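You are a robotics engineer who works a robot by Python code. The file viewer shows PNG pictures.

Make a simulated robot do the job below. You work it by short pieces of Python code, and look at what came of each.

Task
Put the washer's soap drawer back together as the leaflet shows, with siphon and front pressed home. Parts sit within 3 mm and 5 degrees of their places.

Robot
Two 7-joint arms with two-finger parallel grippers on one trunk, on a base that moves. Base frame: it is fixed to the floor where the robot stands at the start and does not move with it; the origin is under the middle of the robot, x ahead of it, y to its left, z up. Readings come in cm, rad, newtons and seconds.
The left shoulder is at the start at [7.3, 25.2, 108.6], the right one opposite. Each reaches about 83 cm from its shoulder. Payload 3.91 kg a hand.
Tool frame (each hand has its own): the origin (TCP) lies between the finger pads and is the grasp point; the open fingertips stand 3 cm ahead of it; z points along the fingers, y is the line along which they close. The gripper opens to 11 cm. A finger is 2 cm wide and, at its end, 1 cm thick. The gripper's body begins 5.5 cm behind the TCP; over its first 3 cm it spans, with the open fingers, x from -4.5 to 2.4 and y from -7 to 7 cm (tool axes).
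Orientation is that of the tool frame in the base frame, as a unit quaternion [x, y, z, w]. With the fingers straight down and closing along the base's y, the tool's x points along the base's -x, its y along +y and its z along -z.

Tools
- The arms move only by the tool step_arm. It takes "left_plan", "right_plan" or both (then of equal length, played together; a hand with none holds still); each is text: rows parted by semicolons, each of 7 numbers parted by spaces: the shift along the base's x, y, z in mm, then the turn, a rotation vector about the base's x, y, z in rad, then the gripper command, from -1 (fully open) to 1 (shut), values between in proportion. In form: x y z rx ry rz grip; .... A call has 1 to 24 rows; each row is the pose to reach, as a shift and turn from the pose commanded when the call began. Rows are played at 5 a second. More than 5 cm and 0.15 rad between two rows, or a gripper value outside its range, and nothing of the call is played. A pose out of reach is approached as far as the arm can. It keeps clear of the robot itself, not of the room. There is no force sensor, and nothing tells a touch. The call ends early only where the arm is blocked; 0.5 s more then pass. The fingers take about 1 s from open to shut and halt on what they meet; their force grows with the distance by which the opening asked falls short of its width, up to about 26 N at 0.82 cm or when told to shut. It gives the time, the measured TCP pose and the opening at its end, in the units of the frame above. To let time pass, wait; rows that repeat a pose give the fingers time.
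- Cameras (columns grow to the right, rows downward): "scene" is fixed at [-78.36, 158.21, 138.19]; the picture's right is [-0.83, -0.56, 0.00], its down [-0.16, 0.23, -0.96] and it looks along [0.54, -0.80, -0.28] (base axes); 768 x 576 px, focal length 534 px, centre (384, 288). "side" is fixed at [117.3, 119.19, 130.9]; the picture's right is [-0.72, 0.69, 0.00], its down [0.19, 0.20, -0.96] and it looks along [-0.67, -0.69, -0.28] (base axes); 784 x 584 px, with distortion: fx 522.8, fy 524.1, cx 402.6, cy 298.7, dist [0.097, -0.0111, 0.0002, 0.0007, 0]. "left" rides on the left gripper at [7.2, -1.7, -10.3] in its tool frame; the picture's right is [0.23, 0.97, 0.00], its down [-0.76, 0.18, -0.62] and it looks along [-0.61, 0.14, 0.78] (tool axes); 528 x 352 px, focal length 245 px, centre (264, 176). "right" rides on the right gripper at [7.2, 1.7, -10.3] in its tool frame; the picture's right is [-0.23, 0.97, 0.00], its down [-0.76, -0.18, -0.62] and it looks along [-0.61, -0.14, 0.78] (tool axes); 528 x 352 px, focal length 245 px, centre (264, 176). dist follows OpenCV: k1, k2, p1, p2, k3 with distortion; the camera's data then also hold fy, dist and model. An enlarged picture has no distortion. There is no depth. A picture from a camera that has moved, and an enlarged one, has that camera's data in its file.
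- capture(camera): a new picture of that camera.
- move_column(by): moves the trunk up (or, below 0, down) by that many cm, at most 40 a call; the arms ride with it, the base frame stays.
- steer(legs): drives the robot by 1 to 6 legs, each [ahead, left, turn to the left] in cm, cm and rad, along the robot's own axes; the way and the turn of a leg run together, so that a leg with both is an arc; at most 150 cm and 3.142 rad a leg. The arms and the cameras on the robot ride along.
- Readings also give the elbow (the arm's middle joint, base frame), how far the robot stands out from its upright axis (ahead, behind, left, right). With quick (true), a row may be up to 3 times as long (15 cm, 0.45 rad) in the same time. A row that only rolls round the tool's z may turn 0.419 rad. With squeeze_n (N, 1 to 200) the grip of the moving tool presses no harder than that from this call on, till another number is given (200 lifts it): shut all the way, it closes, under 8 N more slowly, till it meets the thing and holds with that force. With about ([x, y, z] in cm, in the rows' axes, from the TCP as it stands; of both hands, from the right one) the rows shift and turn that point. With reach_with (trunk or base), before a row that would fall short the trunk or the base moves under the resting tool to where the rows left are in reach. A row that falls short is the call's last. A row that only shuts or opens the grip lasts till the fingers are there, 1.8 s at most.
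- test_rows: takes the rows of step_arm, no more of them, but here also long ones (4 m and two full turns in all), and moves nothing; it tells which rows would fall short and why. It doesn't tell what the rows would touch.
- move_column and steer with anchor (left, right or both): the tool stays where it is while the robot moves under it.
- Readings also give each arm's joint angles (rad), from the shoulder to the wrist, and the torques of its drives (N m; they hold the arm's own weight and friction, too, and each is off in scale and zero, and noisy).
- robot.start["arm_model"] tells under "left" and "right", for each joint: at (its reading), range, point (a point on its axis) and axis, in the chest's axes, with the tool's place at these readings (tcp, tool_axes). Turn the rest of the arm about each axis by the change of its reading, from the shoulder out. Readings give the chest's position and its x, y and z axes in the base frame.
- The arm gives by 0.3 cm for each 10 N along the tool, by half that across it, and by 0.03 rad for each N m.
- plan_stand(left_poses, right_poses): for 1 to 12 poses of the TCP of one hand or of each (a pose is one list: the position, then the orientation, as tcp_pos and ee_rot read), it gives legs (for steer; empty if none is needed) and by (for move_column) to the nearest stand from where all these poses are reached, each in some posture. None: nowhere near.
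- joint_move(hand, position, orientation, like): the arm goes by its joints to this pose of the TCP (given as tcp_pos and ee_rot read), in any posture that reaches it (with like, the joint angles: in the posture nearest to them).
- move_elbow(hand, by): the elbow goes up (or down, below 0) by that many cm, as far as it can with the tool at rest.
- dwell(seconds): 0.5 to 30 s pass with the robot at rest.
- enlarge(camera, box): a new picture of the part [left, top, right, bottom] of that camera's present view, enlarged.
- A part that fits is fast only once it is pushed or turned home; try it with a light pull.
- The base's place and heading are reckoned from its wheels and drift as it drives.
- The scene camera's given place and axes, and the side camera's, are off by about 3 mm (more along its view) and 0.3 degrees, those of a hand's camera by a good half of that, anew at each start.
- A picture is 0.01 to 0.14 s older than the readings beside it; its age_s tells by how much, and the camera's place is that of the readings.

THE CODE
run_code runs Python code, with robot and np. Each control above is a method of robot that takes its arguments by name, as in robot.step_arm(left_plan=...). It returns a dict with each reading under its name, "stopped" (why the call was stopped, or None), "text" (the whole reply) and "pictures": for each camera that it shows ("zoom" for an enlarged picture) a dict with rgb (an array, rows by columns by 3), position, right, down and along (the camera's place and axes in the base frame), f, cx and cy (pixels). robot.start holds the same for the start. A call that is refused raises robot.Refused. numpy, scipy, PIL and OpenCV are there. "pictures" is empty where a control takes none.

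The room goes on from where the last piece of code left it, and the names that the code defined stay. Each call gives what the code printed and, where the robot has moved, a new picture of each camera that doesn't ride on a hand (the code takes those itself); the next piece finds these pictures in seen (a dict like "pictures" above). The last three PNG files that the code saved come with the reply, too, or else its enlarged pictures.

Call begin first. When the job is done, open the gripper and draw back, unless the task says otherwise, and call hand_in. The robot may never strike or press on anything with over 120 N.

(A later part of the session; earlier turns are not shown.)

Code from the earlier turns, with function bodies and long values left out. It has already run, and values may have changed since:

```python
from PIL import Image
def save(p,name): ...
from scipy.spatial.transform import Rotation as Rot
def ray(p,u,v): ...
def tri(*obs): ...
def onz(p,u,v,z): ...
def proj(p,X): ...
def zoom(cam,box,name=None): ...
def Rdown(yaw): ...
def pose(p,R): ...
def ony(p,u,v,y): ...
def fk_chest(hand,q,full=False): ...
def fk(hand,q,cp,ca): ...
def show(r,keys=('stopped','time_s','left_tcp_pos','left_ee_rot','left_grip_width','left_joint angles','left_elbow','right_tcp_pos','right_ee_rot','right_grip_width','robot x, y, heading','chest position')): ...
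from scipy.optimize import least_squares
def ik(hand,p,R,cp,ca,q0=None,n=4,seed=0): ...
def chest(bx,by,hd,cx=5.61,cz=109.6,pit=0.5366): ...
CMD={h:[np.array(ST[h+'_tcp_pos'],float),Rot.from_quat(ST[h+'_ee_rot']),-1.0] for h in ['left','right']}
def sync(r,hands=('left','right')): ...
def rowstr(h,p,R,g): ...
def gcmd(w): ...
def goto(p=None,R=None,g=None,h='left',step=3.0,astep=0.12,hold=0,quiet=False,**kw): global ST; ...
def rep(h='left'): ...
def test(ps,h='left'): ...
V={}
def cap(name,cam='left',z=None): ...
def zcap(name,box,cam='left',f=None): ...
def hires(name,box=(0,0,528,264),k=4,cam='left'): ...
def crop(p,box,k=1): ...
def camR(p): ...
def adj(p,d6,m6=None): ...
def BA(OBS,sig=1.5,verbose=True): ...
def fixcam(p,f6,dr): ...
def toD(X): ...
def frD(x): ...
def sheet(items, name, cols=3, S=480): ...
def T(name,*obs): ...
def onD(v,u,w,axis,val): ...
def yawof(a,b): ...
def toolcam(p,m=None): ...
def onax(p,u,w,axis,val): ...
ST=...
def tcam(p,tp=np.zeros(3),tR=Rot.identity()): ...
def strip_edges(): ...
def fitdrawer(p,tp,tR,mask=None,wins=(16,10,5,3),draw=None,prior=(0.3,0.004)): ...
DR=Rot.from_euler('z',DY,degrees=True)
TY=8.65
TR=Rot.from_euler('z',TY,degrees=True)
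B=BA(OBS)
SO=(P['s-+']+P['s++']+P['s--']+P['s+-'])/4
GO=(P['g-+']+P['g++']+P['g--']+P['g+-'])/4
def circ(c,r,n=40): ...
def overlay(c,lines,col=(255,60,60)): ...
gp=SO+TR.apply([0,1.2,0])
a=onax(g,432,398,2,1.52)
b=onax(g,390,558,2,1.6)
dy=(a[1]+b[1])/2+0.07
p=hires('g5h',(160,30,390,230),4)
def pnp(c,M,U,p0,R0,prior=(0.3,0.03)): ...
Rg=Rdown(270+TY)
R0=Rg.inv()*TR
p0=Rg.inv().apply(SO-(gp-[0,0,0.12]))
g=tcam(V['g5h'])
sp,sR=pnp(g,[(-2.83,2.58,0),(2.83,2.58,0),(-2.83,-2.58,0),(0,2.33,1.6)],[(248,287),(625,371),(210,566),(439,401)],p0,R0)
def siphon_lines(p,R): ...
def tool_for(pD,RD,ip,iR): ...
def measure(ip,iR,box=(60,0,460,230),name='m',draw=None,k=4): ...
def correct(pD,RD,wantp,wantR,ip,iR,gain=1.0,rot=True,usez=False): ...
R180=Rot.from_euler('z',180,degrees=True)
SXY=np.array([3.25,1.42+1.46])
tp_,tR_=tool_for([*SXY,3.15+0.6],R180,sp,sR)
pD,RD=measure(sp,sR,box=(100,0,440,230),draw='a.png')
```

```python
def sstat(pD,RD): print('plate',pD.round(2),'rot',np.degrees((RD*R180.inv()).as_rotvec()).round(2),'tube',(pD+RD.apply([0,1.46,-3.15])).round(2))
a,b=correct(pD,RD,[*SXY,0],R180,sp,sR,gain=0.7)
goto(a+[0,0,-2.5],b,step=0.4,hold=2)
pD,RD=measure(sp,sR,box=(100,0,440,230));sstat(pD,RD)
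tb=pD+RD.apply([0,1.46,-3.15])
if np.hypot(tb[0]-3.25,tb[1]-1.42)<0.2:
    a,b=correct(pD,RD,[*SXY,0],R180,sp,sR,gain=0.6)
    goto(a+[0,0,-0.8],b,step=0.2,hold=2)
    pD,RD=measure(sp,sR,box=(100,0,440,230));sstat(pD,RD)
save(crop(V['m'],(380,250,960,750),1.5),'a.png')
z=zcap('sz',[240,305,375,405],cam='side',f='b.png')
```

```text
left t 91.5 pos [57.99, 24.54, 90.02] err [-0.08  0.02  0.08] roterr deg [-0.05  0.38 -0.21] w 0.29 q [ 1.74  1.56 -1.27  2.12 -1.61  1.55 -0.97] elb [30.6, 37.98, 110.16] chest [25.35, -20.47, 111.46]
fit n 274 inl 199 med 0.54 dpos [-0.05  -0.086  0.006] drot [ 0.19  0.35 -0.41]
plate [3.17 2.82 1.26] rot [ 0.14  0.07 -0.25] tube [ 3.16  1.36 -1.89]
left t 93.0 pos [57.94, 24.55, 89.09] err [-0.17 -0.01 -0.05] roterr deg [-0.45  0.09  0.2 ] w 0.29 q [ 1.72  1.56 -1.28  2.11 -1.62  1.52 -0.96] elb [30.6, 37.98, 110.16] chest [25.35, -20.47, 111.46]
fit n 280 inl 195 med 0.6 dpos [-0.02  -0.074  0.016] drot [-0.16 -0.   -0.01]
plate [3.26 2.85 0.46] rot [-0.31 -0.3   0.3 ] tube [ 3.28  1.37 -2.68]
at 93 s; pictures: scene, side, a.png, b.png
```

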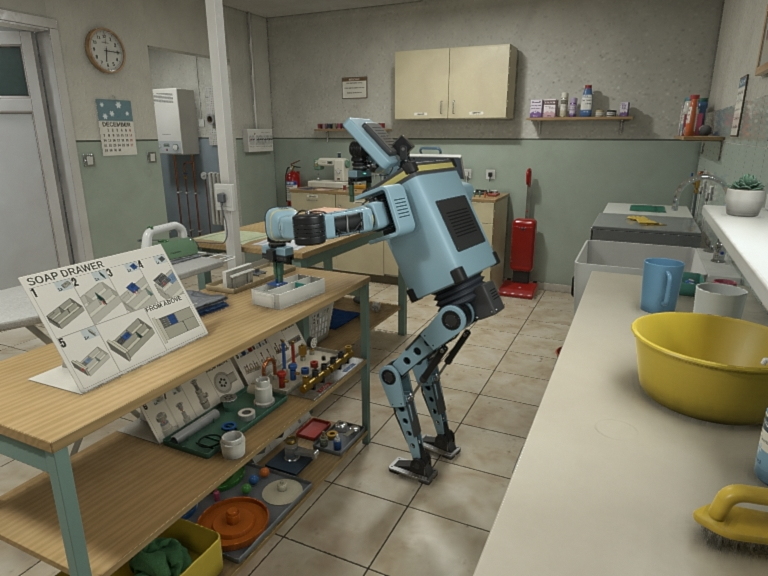

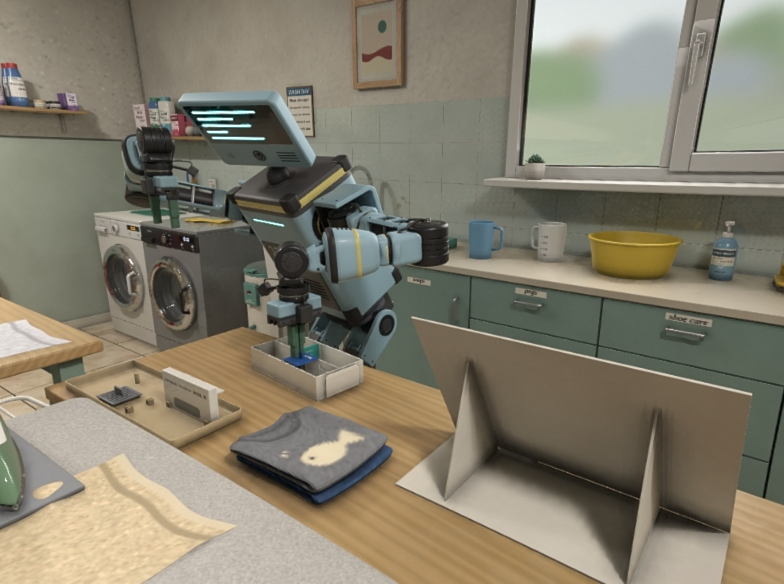

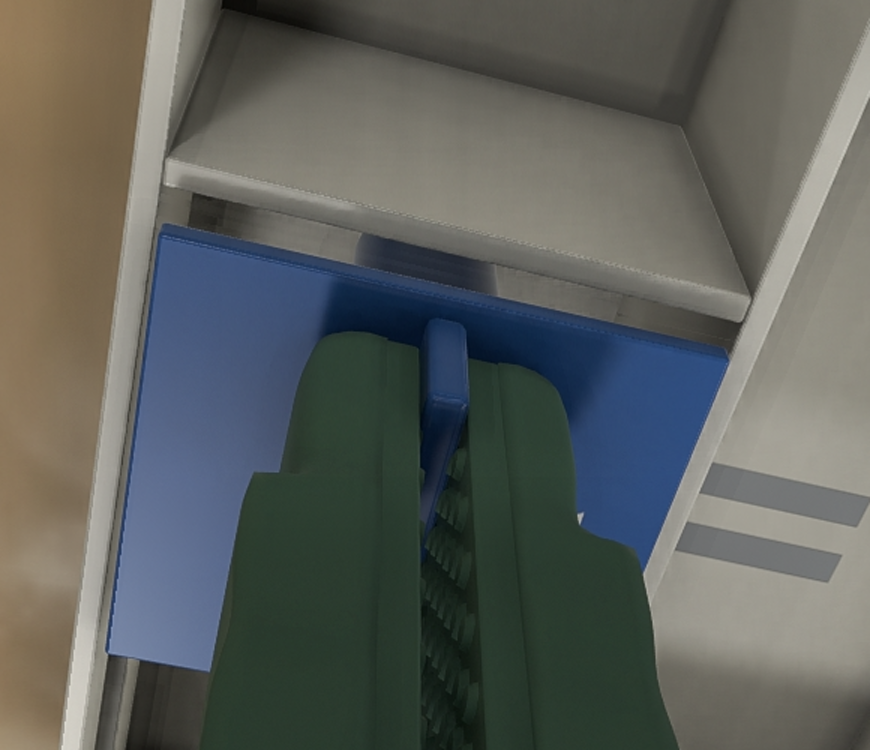

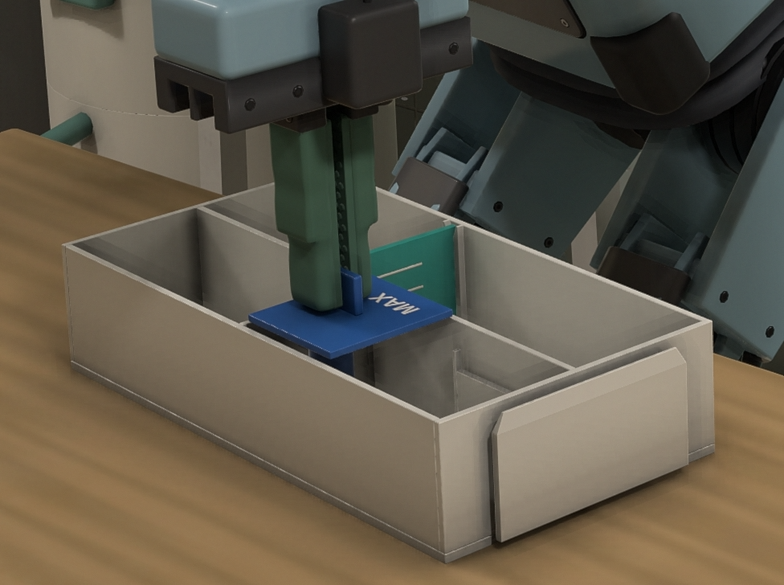

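```python
def jac(r,h='left'):
    q=np.array(r[h+'_joint angles']);p0,R0,_=fk(h,q,r['chest position'],r['chest axes']);J=np.zeros((6,7))
    for i in range(7):
        d=q.copy();d[i]+=1e-4;p,R,_=fk(h,d,r['chest position'],r['chest axes'])
        J[:3,i]=(p-p0)/1e-2;J[3:,i]=Rot.from_matrix(R@R0.T).as_rotvec()/1e-4
    return J
def force(r,t0,h='left'):
    return np.linalg.lstsq(jac(r,h)[:3].T,np.array(r[h+'_joint torques'])-t0,rcond=None)[0].round(1)
T0=np.array(ST['left_joint torques'])
for i in range(5):
    goto(CMD['left'][0]+[0,0,-0.4],step=0.15,hold=2,quiet=True)
    pD,RD=measure(sp,sR,box=(130,20,400,190),k=3);sstat(pD,RD)
    F=force(ST,T0);print('cmd z',CMD['left'][0][2].round(2),'meas',ST['left_tcp_pos'][2],'F',F,ST['left_joint torques'])
    if F[2]<-8:break
p=hires('g6h',(160,30,390,230),4);save(overlay(tcam(p),siphon_lines(sp,sR)),'a.png')
z=zcap('sz',[240,305,375,405],cam='side',f='b.png')
```

```text
fit n 185 inl 147 med 0.54 dpos [ 0.009 -0.056 -0.035] drot [ 0.02 -0.11 -0.01]
plate [3.29 2.87 0.02] rot [-0.13 -0.42  0.3 ] tube [ 3.33  1.41 -3.13]
cmd z 88.74 meas 88.67 F [-1.4  0.8  1.7] [8.12, 5.55, 9.24, 0.69, -0.18, -0.15, 0.01]
fit n 165 inl 131 med 0.53 dpos [-0.069 -0.133  0.003] drot [-0.01 -0.03 -0.07]
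plate [ 3.21  2.8  -0.35] rot [-0.16 -0.34  0.24] tube [ 3.23  1.33 -3.49]
cmd z 88.34 meas 88.37 F [-1.5  0.7  0.6] [7.82, 5.39, 8.79, 0.6, 0.0, -0.07, -0.03]
fit n 161 inl 121 med 0.57 dpos [-0.07  -0.125 -0.076] drot [-0.02 -0.07 -0.09]
plate [ 3.21  2.8  -0.83] rot [-0.17 -0.38  0.22] tube [ 3.24  1.34 -3.97]
cmd z 87.94 meas 87.91 F [-0.3  0.2 -0.3] [7.75, 4.79, 8.86, 0.46, -0.02, 0.0, -0.04]
fit n 157 inl 115 med 0.67 dpos [-0.061 -0.131  0.011] drot [ 0.03  0.1  -0.07]
plate [ 3.21  2.8  -1.14] rot [-0.11 -0.21  0.24] tube [ 3.23  1.34 -4.29]
cmd z 87.54 meas 87.56 F [-0.7  0.4  0.3] [7.96, 5.03, 8.81, 0.53, -0.04, -0.04, -0.01]
fit n 160 inl 115 med 0.68 dpos [-0.07  -0.106  0.01 ] drot [ 0.03 -0.1  -0.05]
plate [ 3.21  2.83 -1.54] rot [-0.12 -0.42  0.26] tube [ 3.24  1.36 -4.69]
cmd z 87.14 meas 87.2 F [-1.5  0.6  1.2] [8.03, 5.41, 8.91, 0.66, -0.02, -0.05, -0.02]
at 99 s; pictures: scene, side, a.png, b.png
```

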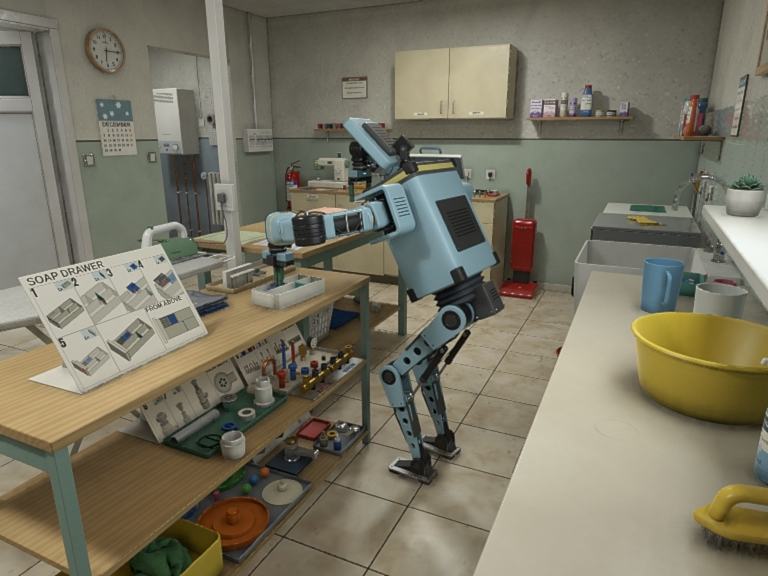

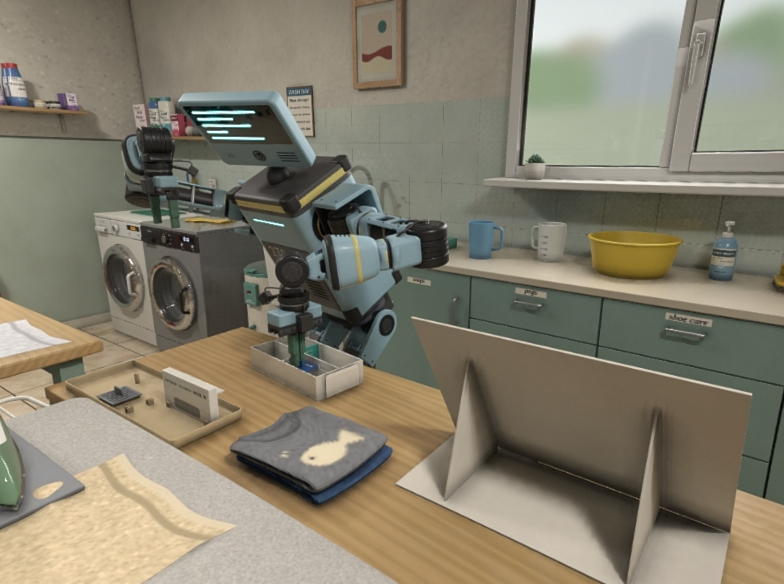

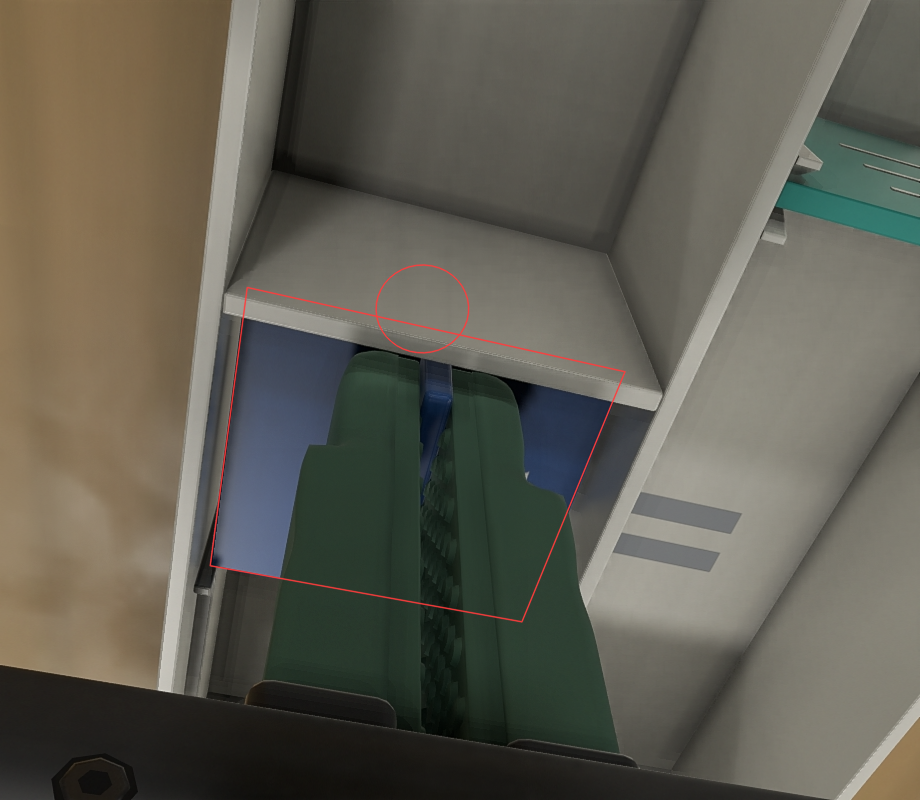

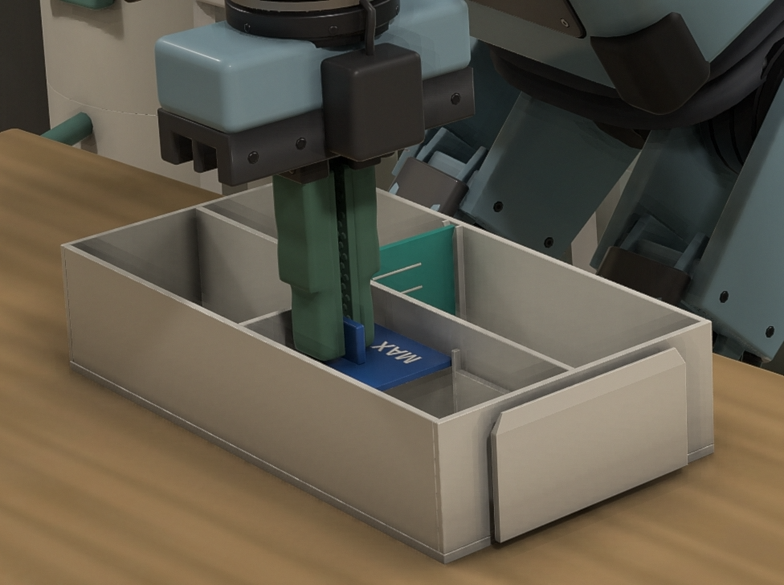

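```python
for i in range(8):
    goto(CMD['left'][0]+[0,0,-0.15],step=0.08,hold=2,quiet=True)
    pD,RD=measure(sp,sR,box=(130,20,400,190),k=3);sstat(pD,RD)
    F=force(ST,T0);print('cmd z',CMD['left'][0][2].round(2),'meas',ST['left_tcp_pos'][2],'F',F,ST['left_joint torques'])
    if F[2]<-24 or ST['stopped']:break
p=hires('g6h',(160,30,390,230),4);save(overlay(tcam(p),siphon_lines(sp,sR)),'a.png')
z=zcap('sz',[240,305,375,405],cam='side',f='b.png')
```

```text
fit n 153 inl 111 med 0.72 dpos [-0.029 -0.115  0.086] drot [ 0.33  0.02 -0.07]
plate [ 3.25  2.83 -1.61] rot [ 0.18 -0.31  0.24] tube [ 3.27  1.38 -4.76]
cmd z 86.99 meas 86.96 F [-2.9  0.2 -0.9] [7.08, 5.48, 7.93, 0.86, 0.34, -0.08, -0.06]
fit n 154 inl 109 med 0.74 dpos [-0.028 -0.114  0.234] drot [ 0.3   0.02 -0.06]
plate [ 3.25  2.83 -1.61] rot [ 0.16 -0.3   0.25] tube [ 3.27  1.38 -4.76]
cmd z 86.84 meas 86.96 F [-1.8  0.6 -6.1] [5.74, 5.0, 6.58, 0.49, 0.2, -0.24, -0.05]
fit n 156 inl 110 med 0.68 dpos [-0.037 -0.103  0.391] drot [ 0.28 -0.24 -0.02]
plate [ 3.25  2.84 -1.6 ] rot [ 0.12 -0.56  0.29] tube [ 3.29  1.39 -4.76]
cmd z 86.69 meas 86.96 F [-1.   0.3 -8.6] [5.15, 4.46, 6.02, 0.45, 0.07, -0.26, 0.01]
fit n 155 inl 113 med 0.75 dpos [-0.028 -0.111  0.531] drot [ 0.31  0.   -0.04]
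plate [ 3.25  2.83 -1.61] rot [ 0.16 -0.32  0.27] tube [ 3.27  1.38 -4.77]
cmd z 86.54 meas 86.96 F [ -0.7   0.2 -10.5] [4.6, 4.28, 5.5, 0.42, 0.05, -0.36, -0.01]
fit n 155 inl 114 med 0.71 dpos [-0.027 -0.112  0.68 ] drot [ 0.31  0.   -0.04]
plate [ 3.25  2.83 -1.61] rot [ 0.16 -0.32  0.26] tube [ 3.28  1.38 -4.77]
cmd z 86.39 meas 86.96 F [ -0.7   0.2 -12.7] [3.88, 4.13, 4.88, 0.4, 0.02, -0.43, -0.03]
fit n 156 inl 109 med 0.69 dpos [-0.022 -0.11   0.832] drot [ 0.28 -0.   -0.05]
plate [ 3.26  2.83 -1.61] rot [ 0.13 -0.33  0.26] tube [ 3.28  1.38 -4.76]
cmd z 86.24 meas 86.96 F [  1.4   1.1 -17. ] [3.13, 3.75, 3.89, -0.17, -0.33, -0.75, -0.03]
fit n 103 inl 97 med 0.35 dpos [-0.152 -0.737  2.288] drot [0.01 0.08 0.07]
plate [ 3.1   2.2  -0.31] rot [-0.13 -0.23  0.38] tube [ 3.12  0.73 -3.46]
cmd z 86.09 meas 86.96 F [  1.7  -2.  -21.9] [1.48, 2.11, 2.68, 0.54, 0.22, -1.02, 0.0]
fit n 100 inl 95 med 0.33 dpos [-0.165 -0.736  2.441] drot [0.02 0.04 0.07]
plate [ 3.08  2.2  -0.31] rot [-0.13 -0.27  0.38] tube [ 3.11  0.73 -3.45]
cmd z 85.94 meas 86.95 F [ -0.6  -1.7 -23.8] [0.44, 2.51, 1.48, 0.75, 0.39, -0.64, -0.02]
at 106 s; pictures: scene, side, a.png, b.png
```

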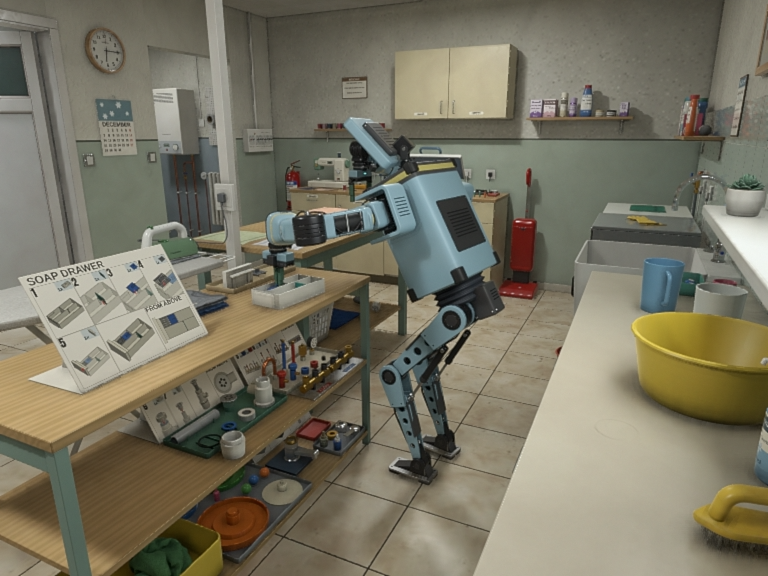

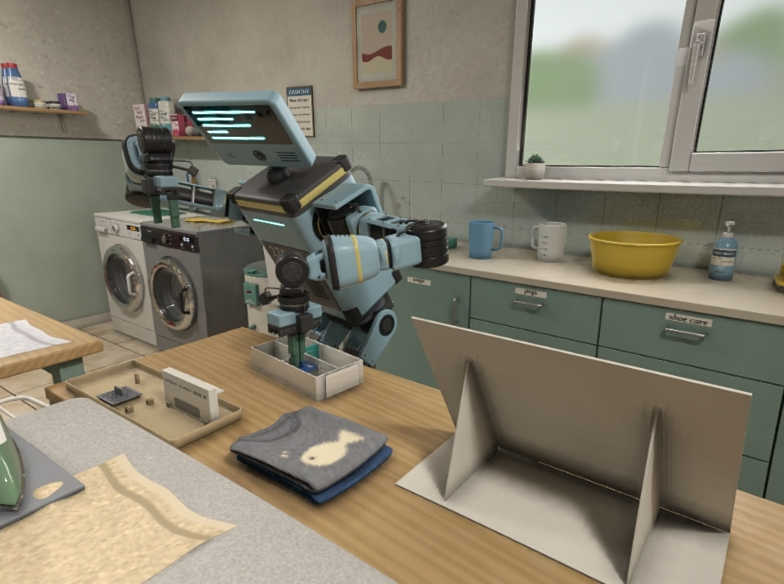

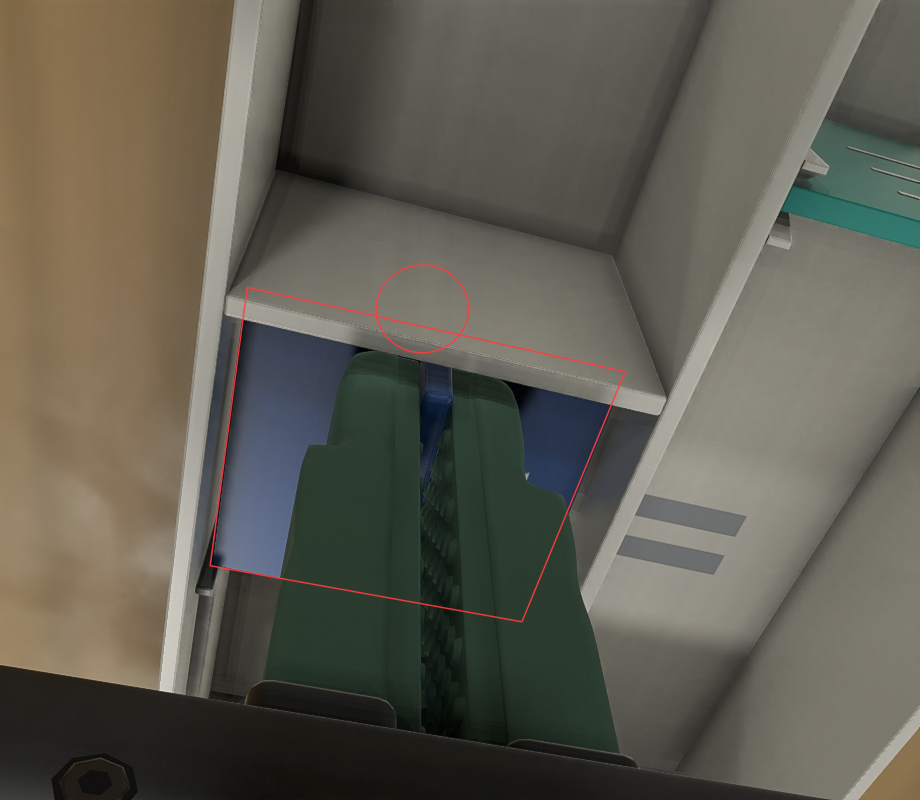

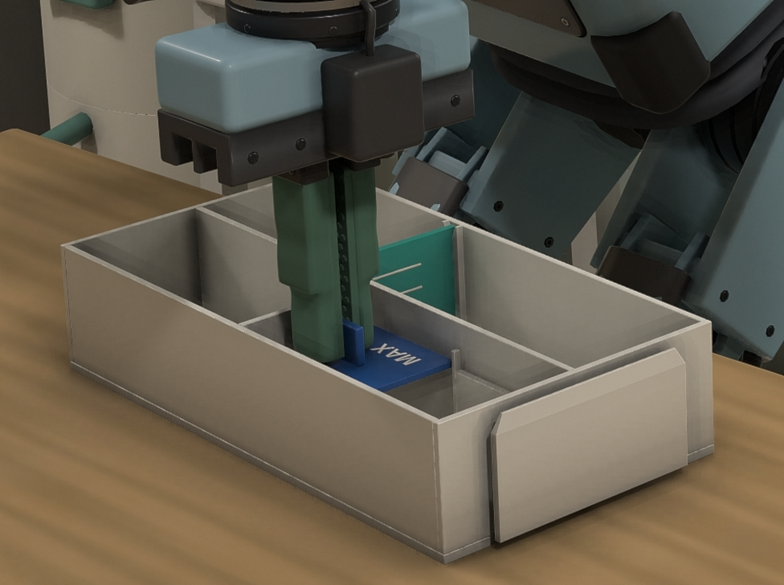

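```python
def measure(ip,iR,box=(60,0,460,230),name='m',draw=None,k=4,start=None):
    p=hires(name,box,k)
    s0=CMD['left'][0].copy();s0[2]=ST['left_tcp_pos'][2]
    tp,tR=fitdrawer(p,s0 if start is None else start,CMD['left'][1],draw=draw)
    pD=toD(tp+tR.apply(ip));RD=DR.inv()*tR*iR
    p['tp']=tp;p['tR']=tR
    return pD,RD
pD,RD=measure(sp,sR,box=(130,20,400,190),k=3);sstat(pD,RD)
a=CMD['left'][0].copy();a[2]=87.05
goto(a,step=0.2,hold=2,quiet=True);print(force(ST,T0))
za=zcap('sza',[240,305,375,405],cam='side')
goto(a+[0,0,0.4],step=0.1,hold=2);print(force(ST,T0))
pD,RD=measure(sp,sR,box=(130,20,400,190),k=3,start=a);sstat(pD,RD)
zb=zcap('szb',[240,305,375,405],cam='side')
Image.fromarray(np.hstack([za['rgb'],zb['rgb']])).save('a.png')
```

```text
fit n 158 inl 101 med 0.73 dpos [-0.033 -0.113  0.111] drot [ 0.31 -0.07  0.02]
plate [ 3.25  2.83 -1.62] rot [ 0.16 -0.4   0.32] tube [ 3.28  1.38 -4.77]
[-1.5  0.7  0.5]
left t 108.9 pos [58.14, 24.58, 87.42] err [ 0.03  0.02 -0.03] roterr deg [-0.37 -0.15  0.2 ] w 0.29 q [ 1.68  1.56 -1.29  2.11 -1.65  1.47 -0.96] elb [30.78, 37.95, 109.81] chest [25.41, -20.49, 111.42]
[-2.1  1.   2.5]
fit n 155 inl 114 med 0.59 dpos [-0.026 -0.112  0.033] drot [ 0.34 -0.04 -0.03]
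plate [ 3.26  2.83 -1.6 ] rot [ 0.19 -0.37  0.28] tube [ 3.28  1.38 -4.75]
at 109 s; pictures: scene, side, a.png
```

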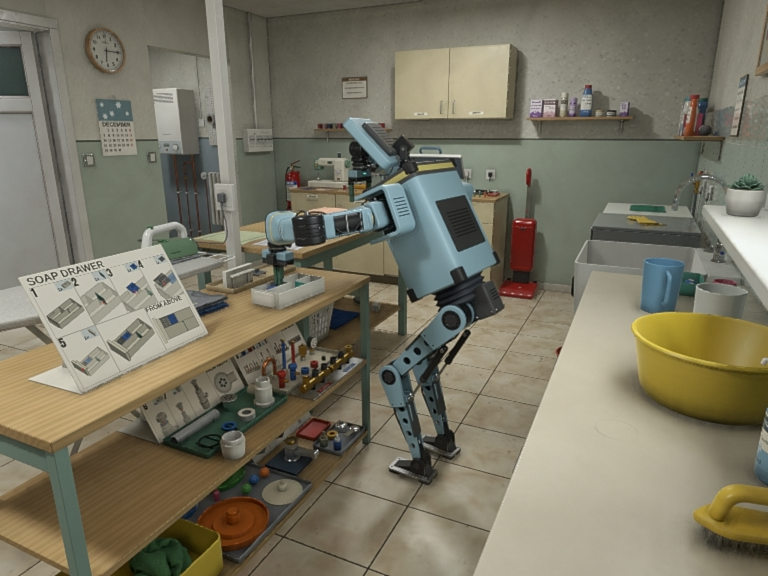

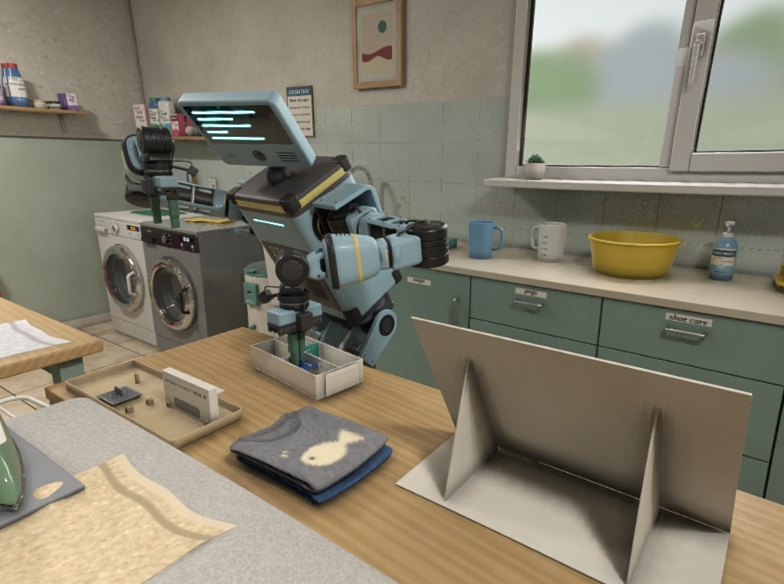

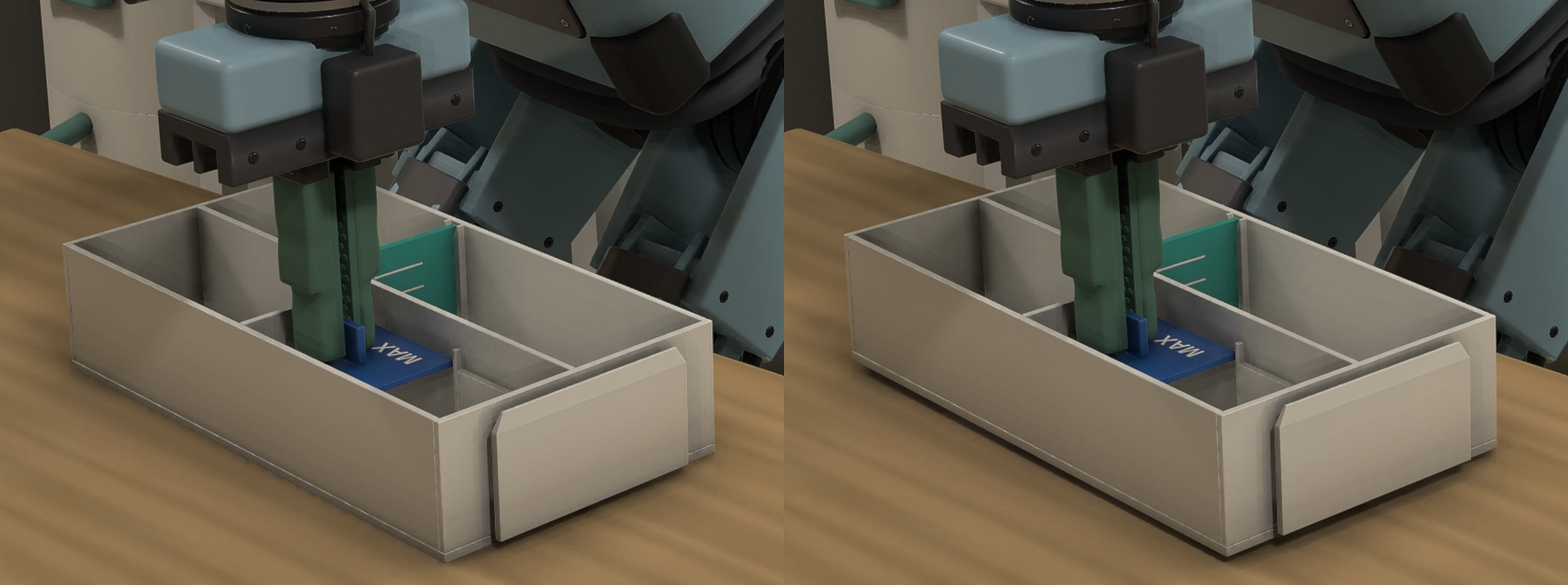

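```python
goto(a+[0,0,-0.08],step=0.1,hold=2)
goto(g=gcmd(1.6),hold=4)
goto(CMD['left'][0]+[0,0,9],step=1.0)
p=hires('d5h',(100,0,440,230),4);tp,tR=fitdrawer(p,*CMD['left'][:2]);save(p,'a.png')
gp=GO.copy();gp[2]=GO[2]+3.03
goto([75,12,97],Rdown(90+TY),quiet=True)
goto([gp[0],gp[1],91],Rdown(90+TY),g=gcmd(2.4),hold=3,step=2)
p=cap('x');save(crop(p,(0,0,528,352),2),'b.png')
```

```text
left t 110.4 pos [58.11, 24.59, 87.08] err [-0.    0.03  0.11] roterr deg [-0.29  0.09  0.2 ] w 0.29 q [ 1.67  1.55 -1.29  2.11 -1.66  1.47 -0.96] elb [30.91, 37.83, 109.66] chest [25.39, -20.5, 111.42]
left t 111.8 pos [58.09, 24.48, 86.91] err [-0.02 -0.08 -0.06] roterr deg [-0.29  0.09  0.2 ] w 1.61 q [ 1.67  1.55 -1.3   2.11 -1.66  1.47 -0.96] elb [30.97, 37.9, 109.72] chest [25.4, -20.5, 111.42]
left t 114.0 pos [58.06, 24.52, 95.92] err [-0.05 -0.04 -0.05] roterr deg [-0.29  0.09  0.2 ] w 1.61 q [ 1.79  1.55 -1.12  2.1  -1.51  1.71 -0.96] elb [31.0, 37.94, 110.65] chest [25.4, -20.51, 111.42]
fit n 393 inl 374 med 0.42 dpos [-0.002 -0.114 -0.044] drot [ 0.02  0.11 -0.  ]
left t 118.6 pos [89.03, 6.74, 91.08] err [-0.01  0.01  0.08] roterr deg [-0.31 -0.19 -0.05] w 2.38 q [ 2.    0.38 -1.3   0.75 -1.8   1.66 -1.07] elb [59.2, 14.5, 107.83] chest [25.32, -20.43, 111.18]
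at 119 s; pictures: scene, side, a.png, b.png
```

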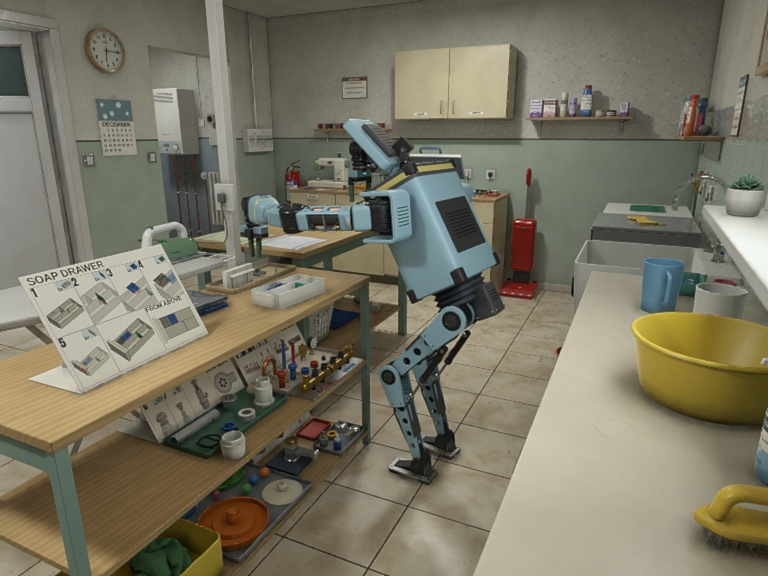

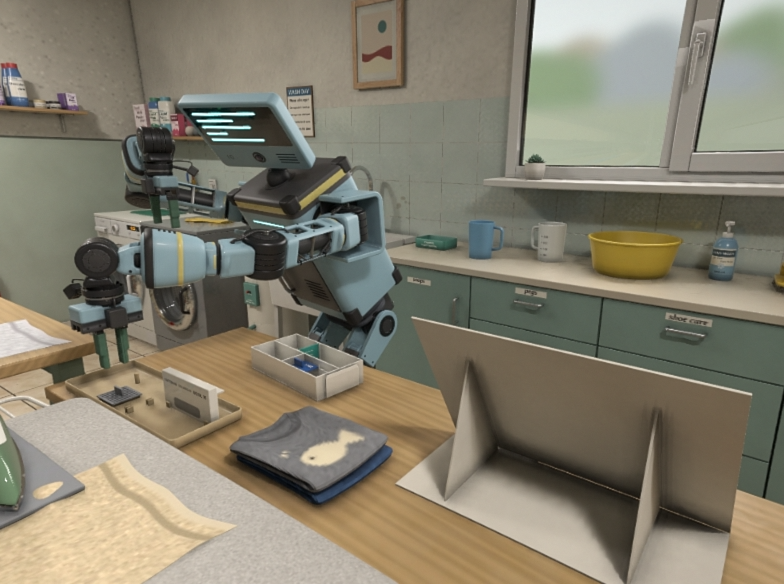

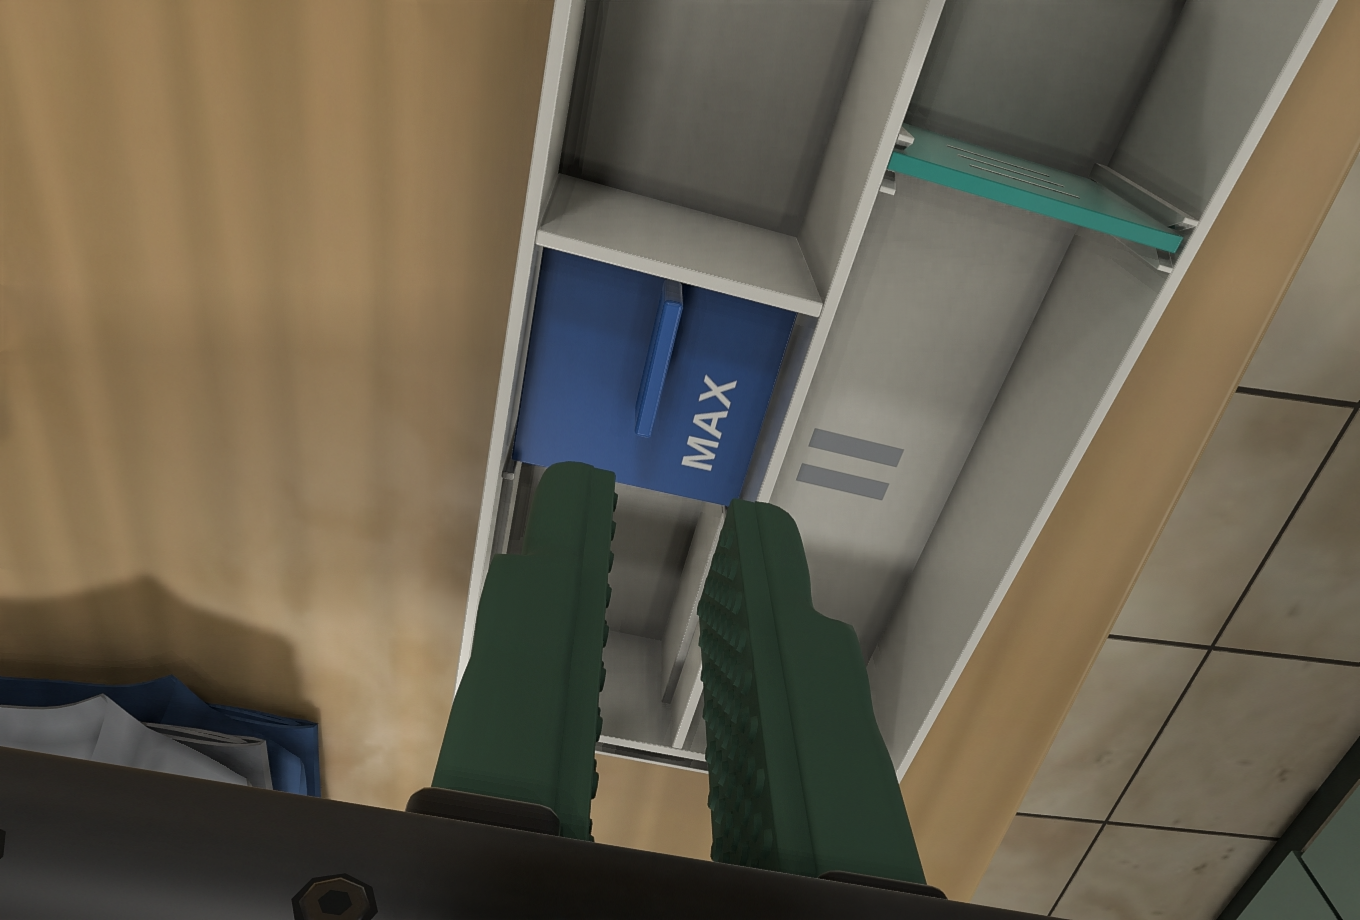

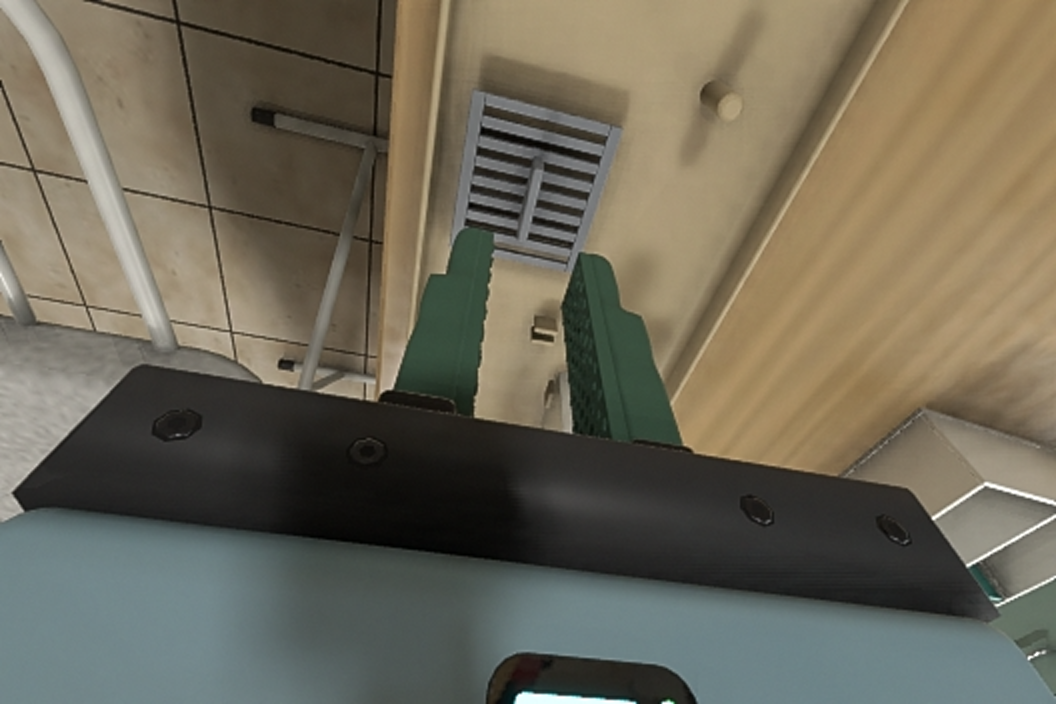

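```python
g=tcam(V['x'],*CMD['left'][:2])
for z in (85,88,91): print(z,onz(g,62,100,z),onz(g,80,172,z),onz(g,130,191,z))
c3=fixcam(V['C3'],B['fx']['scene'],B['dr'])
print(tri((g,81,174),(c3,30,206)))
for x in (98,102,106): print(onax(c3,119,192,0,x))
```

```text
85 [102.413  11.03   85.   ] [101.65   17.457  85.   ] [97.592 18.159 85.   ]
88 [100.487   9.011  88.   ] [99.862 14.267 88.   ] [96.544 14.841 88.   ]
91 [98.56   6.992 91.   ] [98.075 11.078 91.   ] [95.495 11.524 91.   ]
(array([100.635,  15.728,  87.211]), [0.37, 0.37])
[98.    10.343 87.786]
[102.      6.963  86.635]
[106.      3.584  85.485]
at 119 s; pictures: none, as the robot has not moved
```

```python
goto(gp+[0,0,0.1],step=0.8,hold=2)
p=hires('g7h',(160,30,390,230),4);save(p,'a.png')
z=zcap('sz',[75,330,205,427],cam='side',f='b.png')
```

```text
left t 120.6 pos [89.06, 6.58, 84.71] err [ 0.02 -0.15 -0.01] roterr deg [-0.31 -0.19 -0.05] w 2.38 q [ 1.91  0.36 -1.32  0.7  -1.82  1.55 -1.1 ] elb [58.91, 13.56, 105.04] chest [25.32, -20.42, 111.18]
at 121 s; pictures: scene, side, a.png, b.png
```

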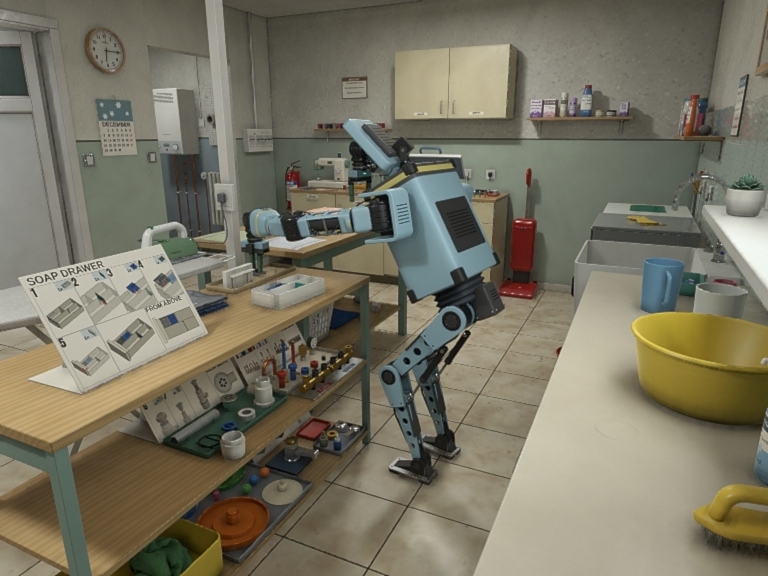

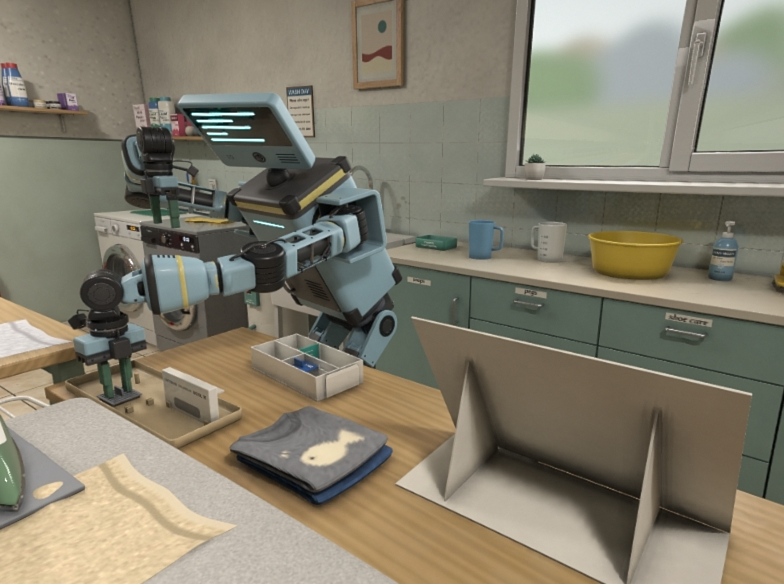

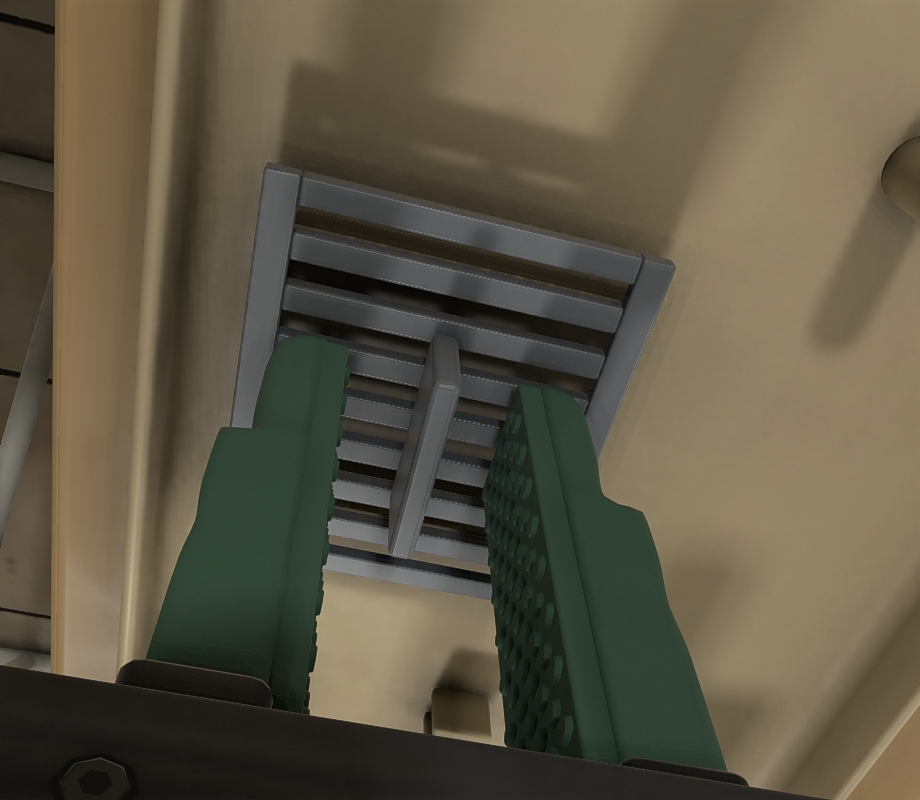

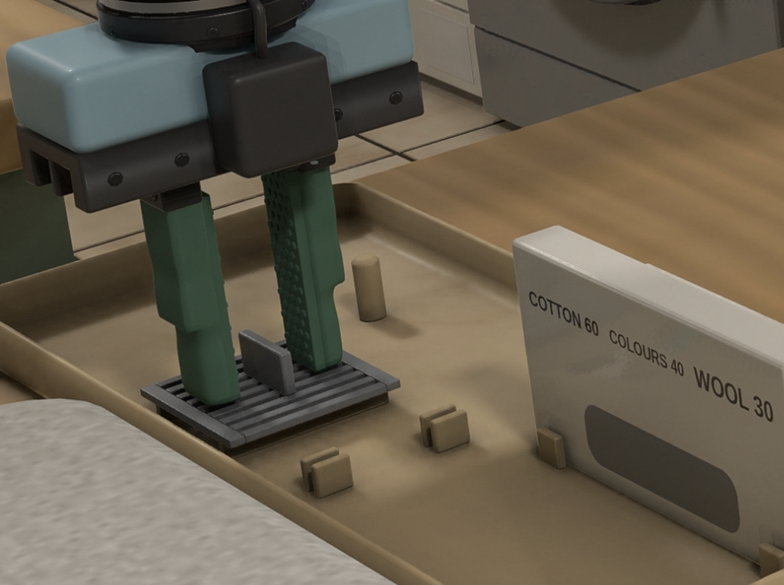

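```python
g=tcam(V['g7h']);a=onax(g,447,388,2,1.52);b=onax(g,401,556,2,1.52);print(a,b)
dy=(a[1]+b[1])/2+0.07
goto(CMD['left'][0]+CMD['left'][1].apply([0,dy,0.05]),hold=1)
goto(g=1.0,hold=5)
goto(CMD['left'][0]+[0,0,2],step=0.4)
goto(CMD['left'][0]+[0,0,8],step=1.5,hold=2)
p=hires('g8h',(160,30,390,230),4);save(p,'a.png')
z=zcap('sz',[65,310,195,407],cam='side',f='b.png')
```

```text
[1.261 0.048 1.52 ] [-1.638  0.061  1.52 ]
left t 121.2 pos [88.89, 6.66, 84.75] err [-0.03 -0.05  0.08] roterr deg [-0.22 -0.26  0.11] w 2.38 q [ 1.9   0.37 -1.32  0.72 -1.82  1.55 -1.09] elb [58.79, 14.01, 104.48] chest [25.31, -20.41, 111.18]
left t 122.7 pos [88.89, 6.67, 84.75] err [-0.03 -0.04  0.08] roterr deg [-0.22 -0.26  0.11] w 0.28 q [ 1.9   0.37 -1.32  0.72 -1.82  1.55 -1.09] elb [58.79, 14.01, 104.48] chest [25.32, -20.42, 111.18]
left t 124.2 pos [88.88, 6.74, 86.75] err [-0.04  0.03  0.08] roterr deg [-0.31 -0.19 -0.05] w 0.28 q [ 1.93  0.38 -1.32  0.74 -1.81  1.59 -1.08] elb [59.05, 14.26, 105.73] chest [25.32, -20.42, 111.18]
left t 125.9 pos [88.91, 6.74, 94.61] err [-0.01  0.03 -0.06] roterr deg [-0.31 -0.19 -0.05] w 0.28 q [ 2.06  0.38 -1.3   0.75 -1.78  1.72 -1.07] elb [59.3, 14.4, 109.66] chest [25.32, -20.42, 111.18]
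at 126 s; pictures: scene, side, a.png, b.png
```

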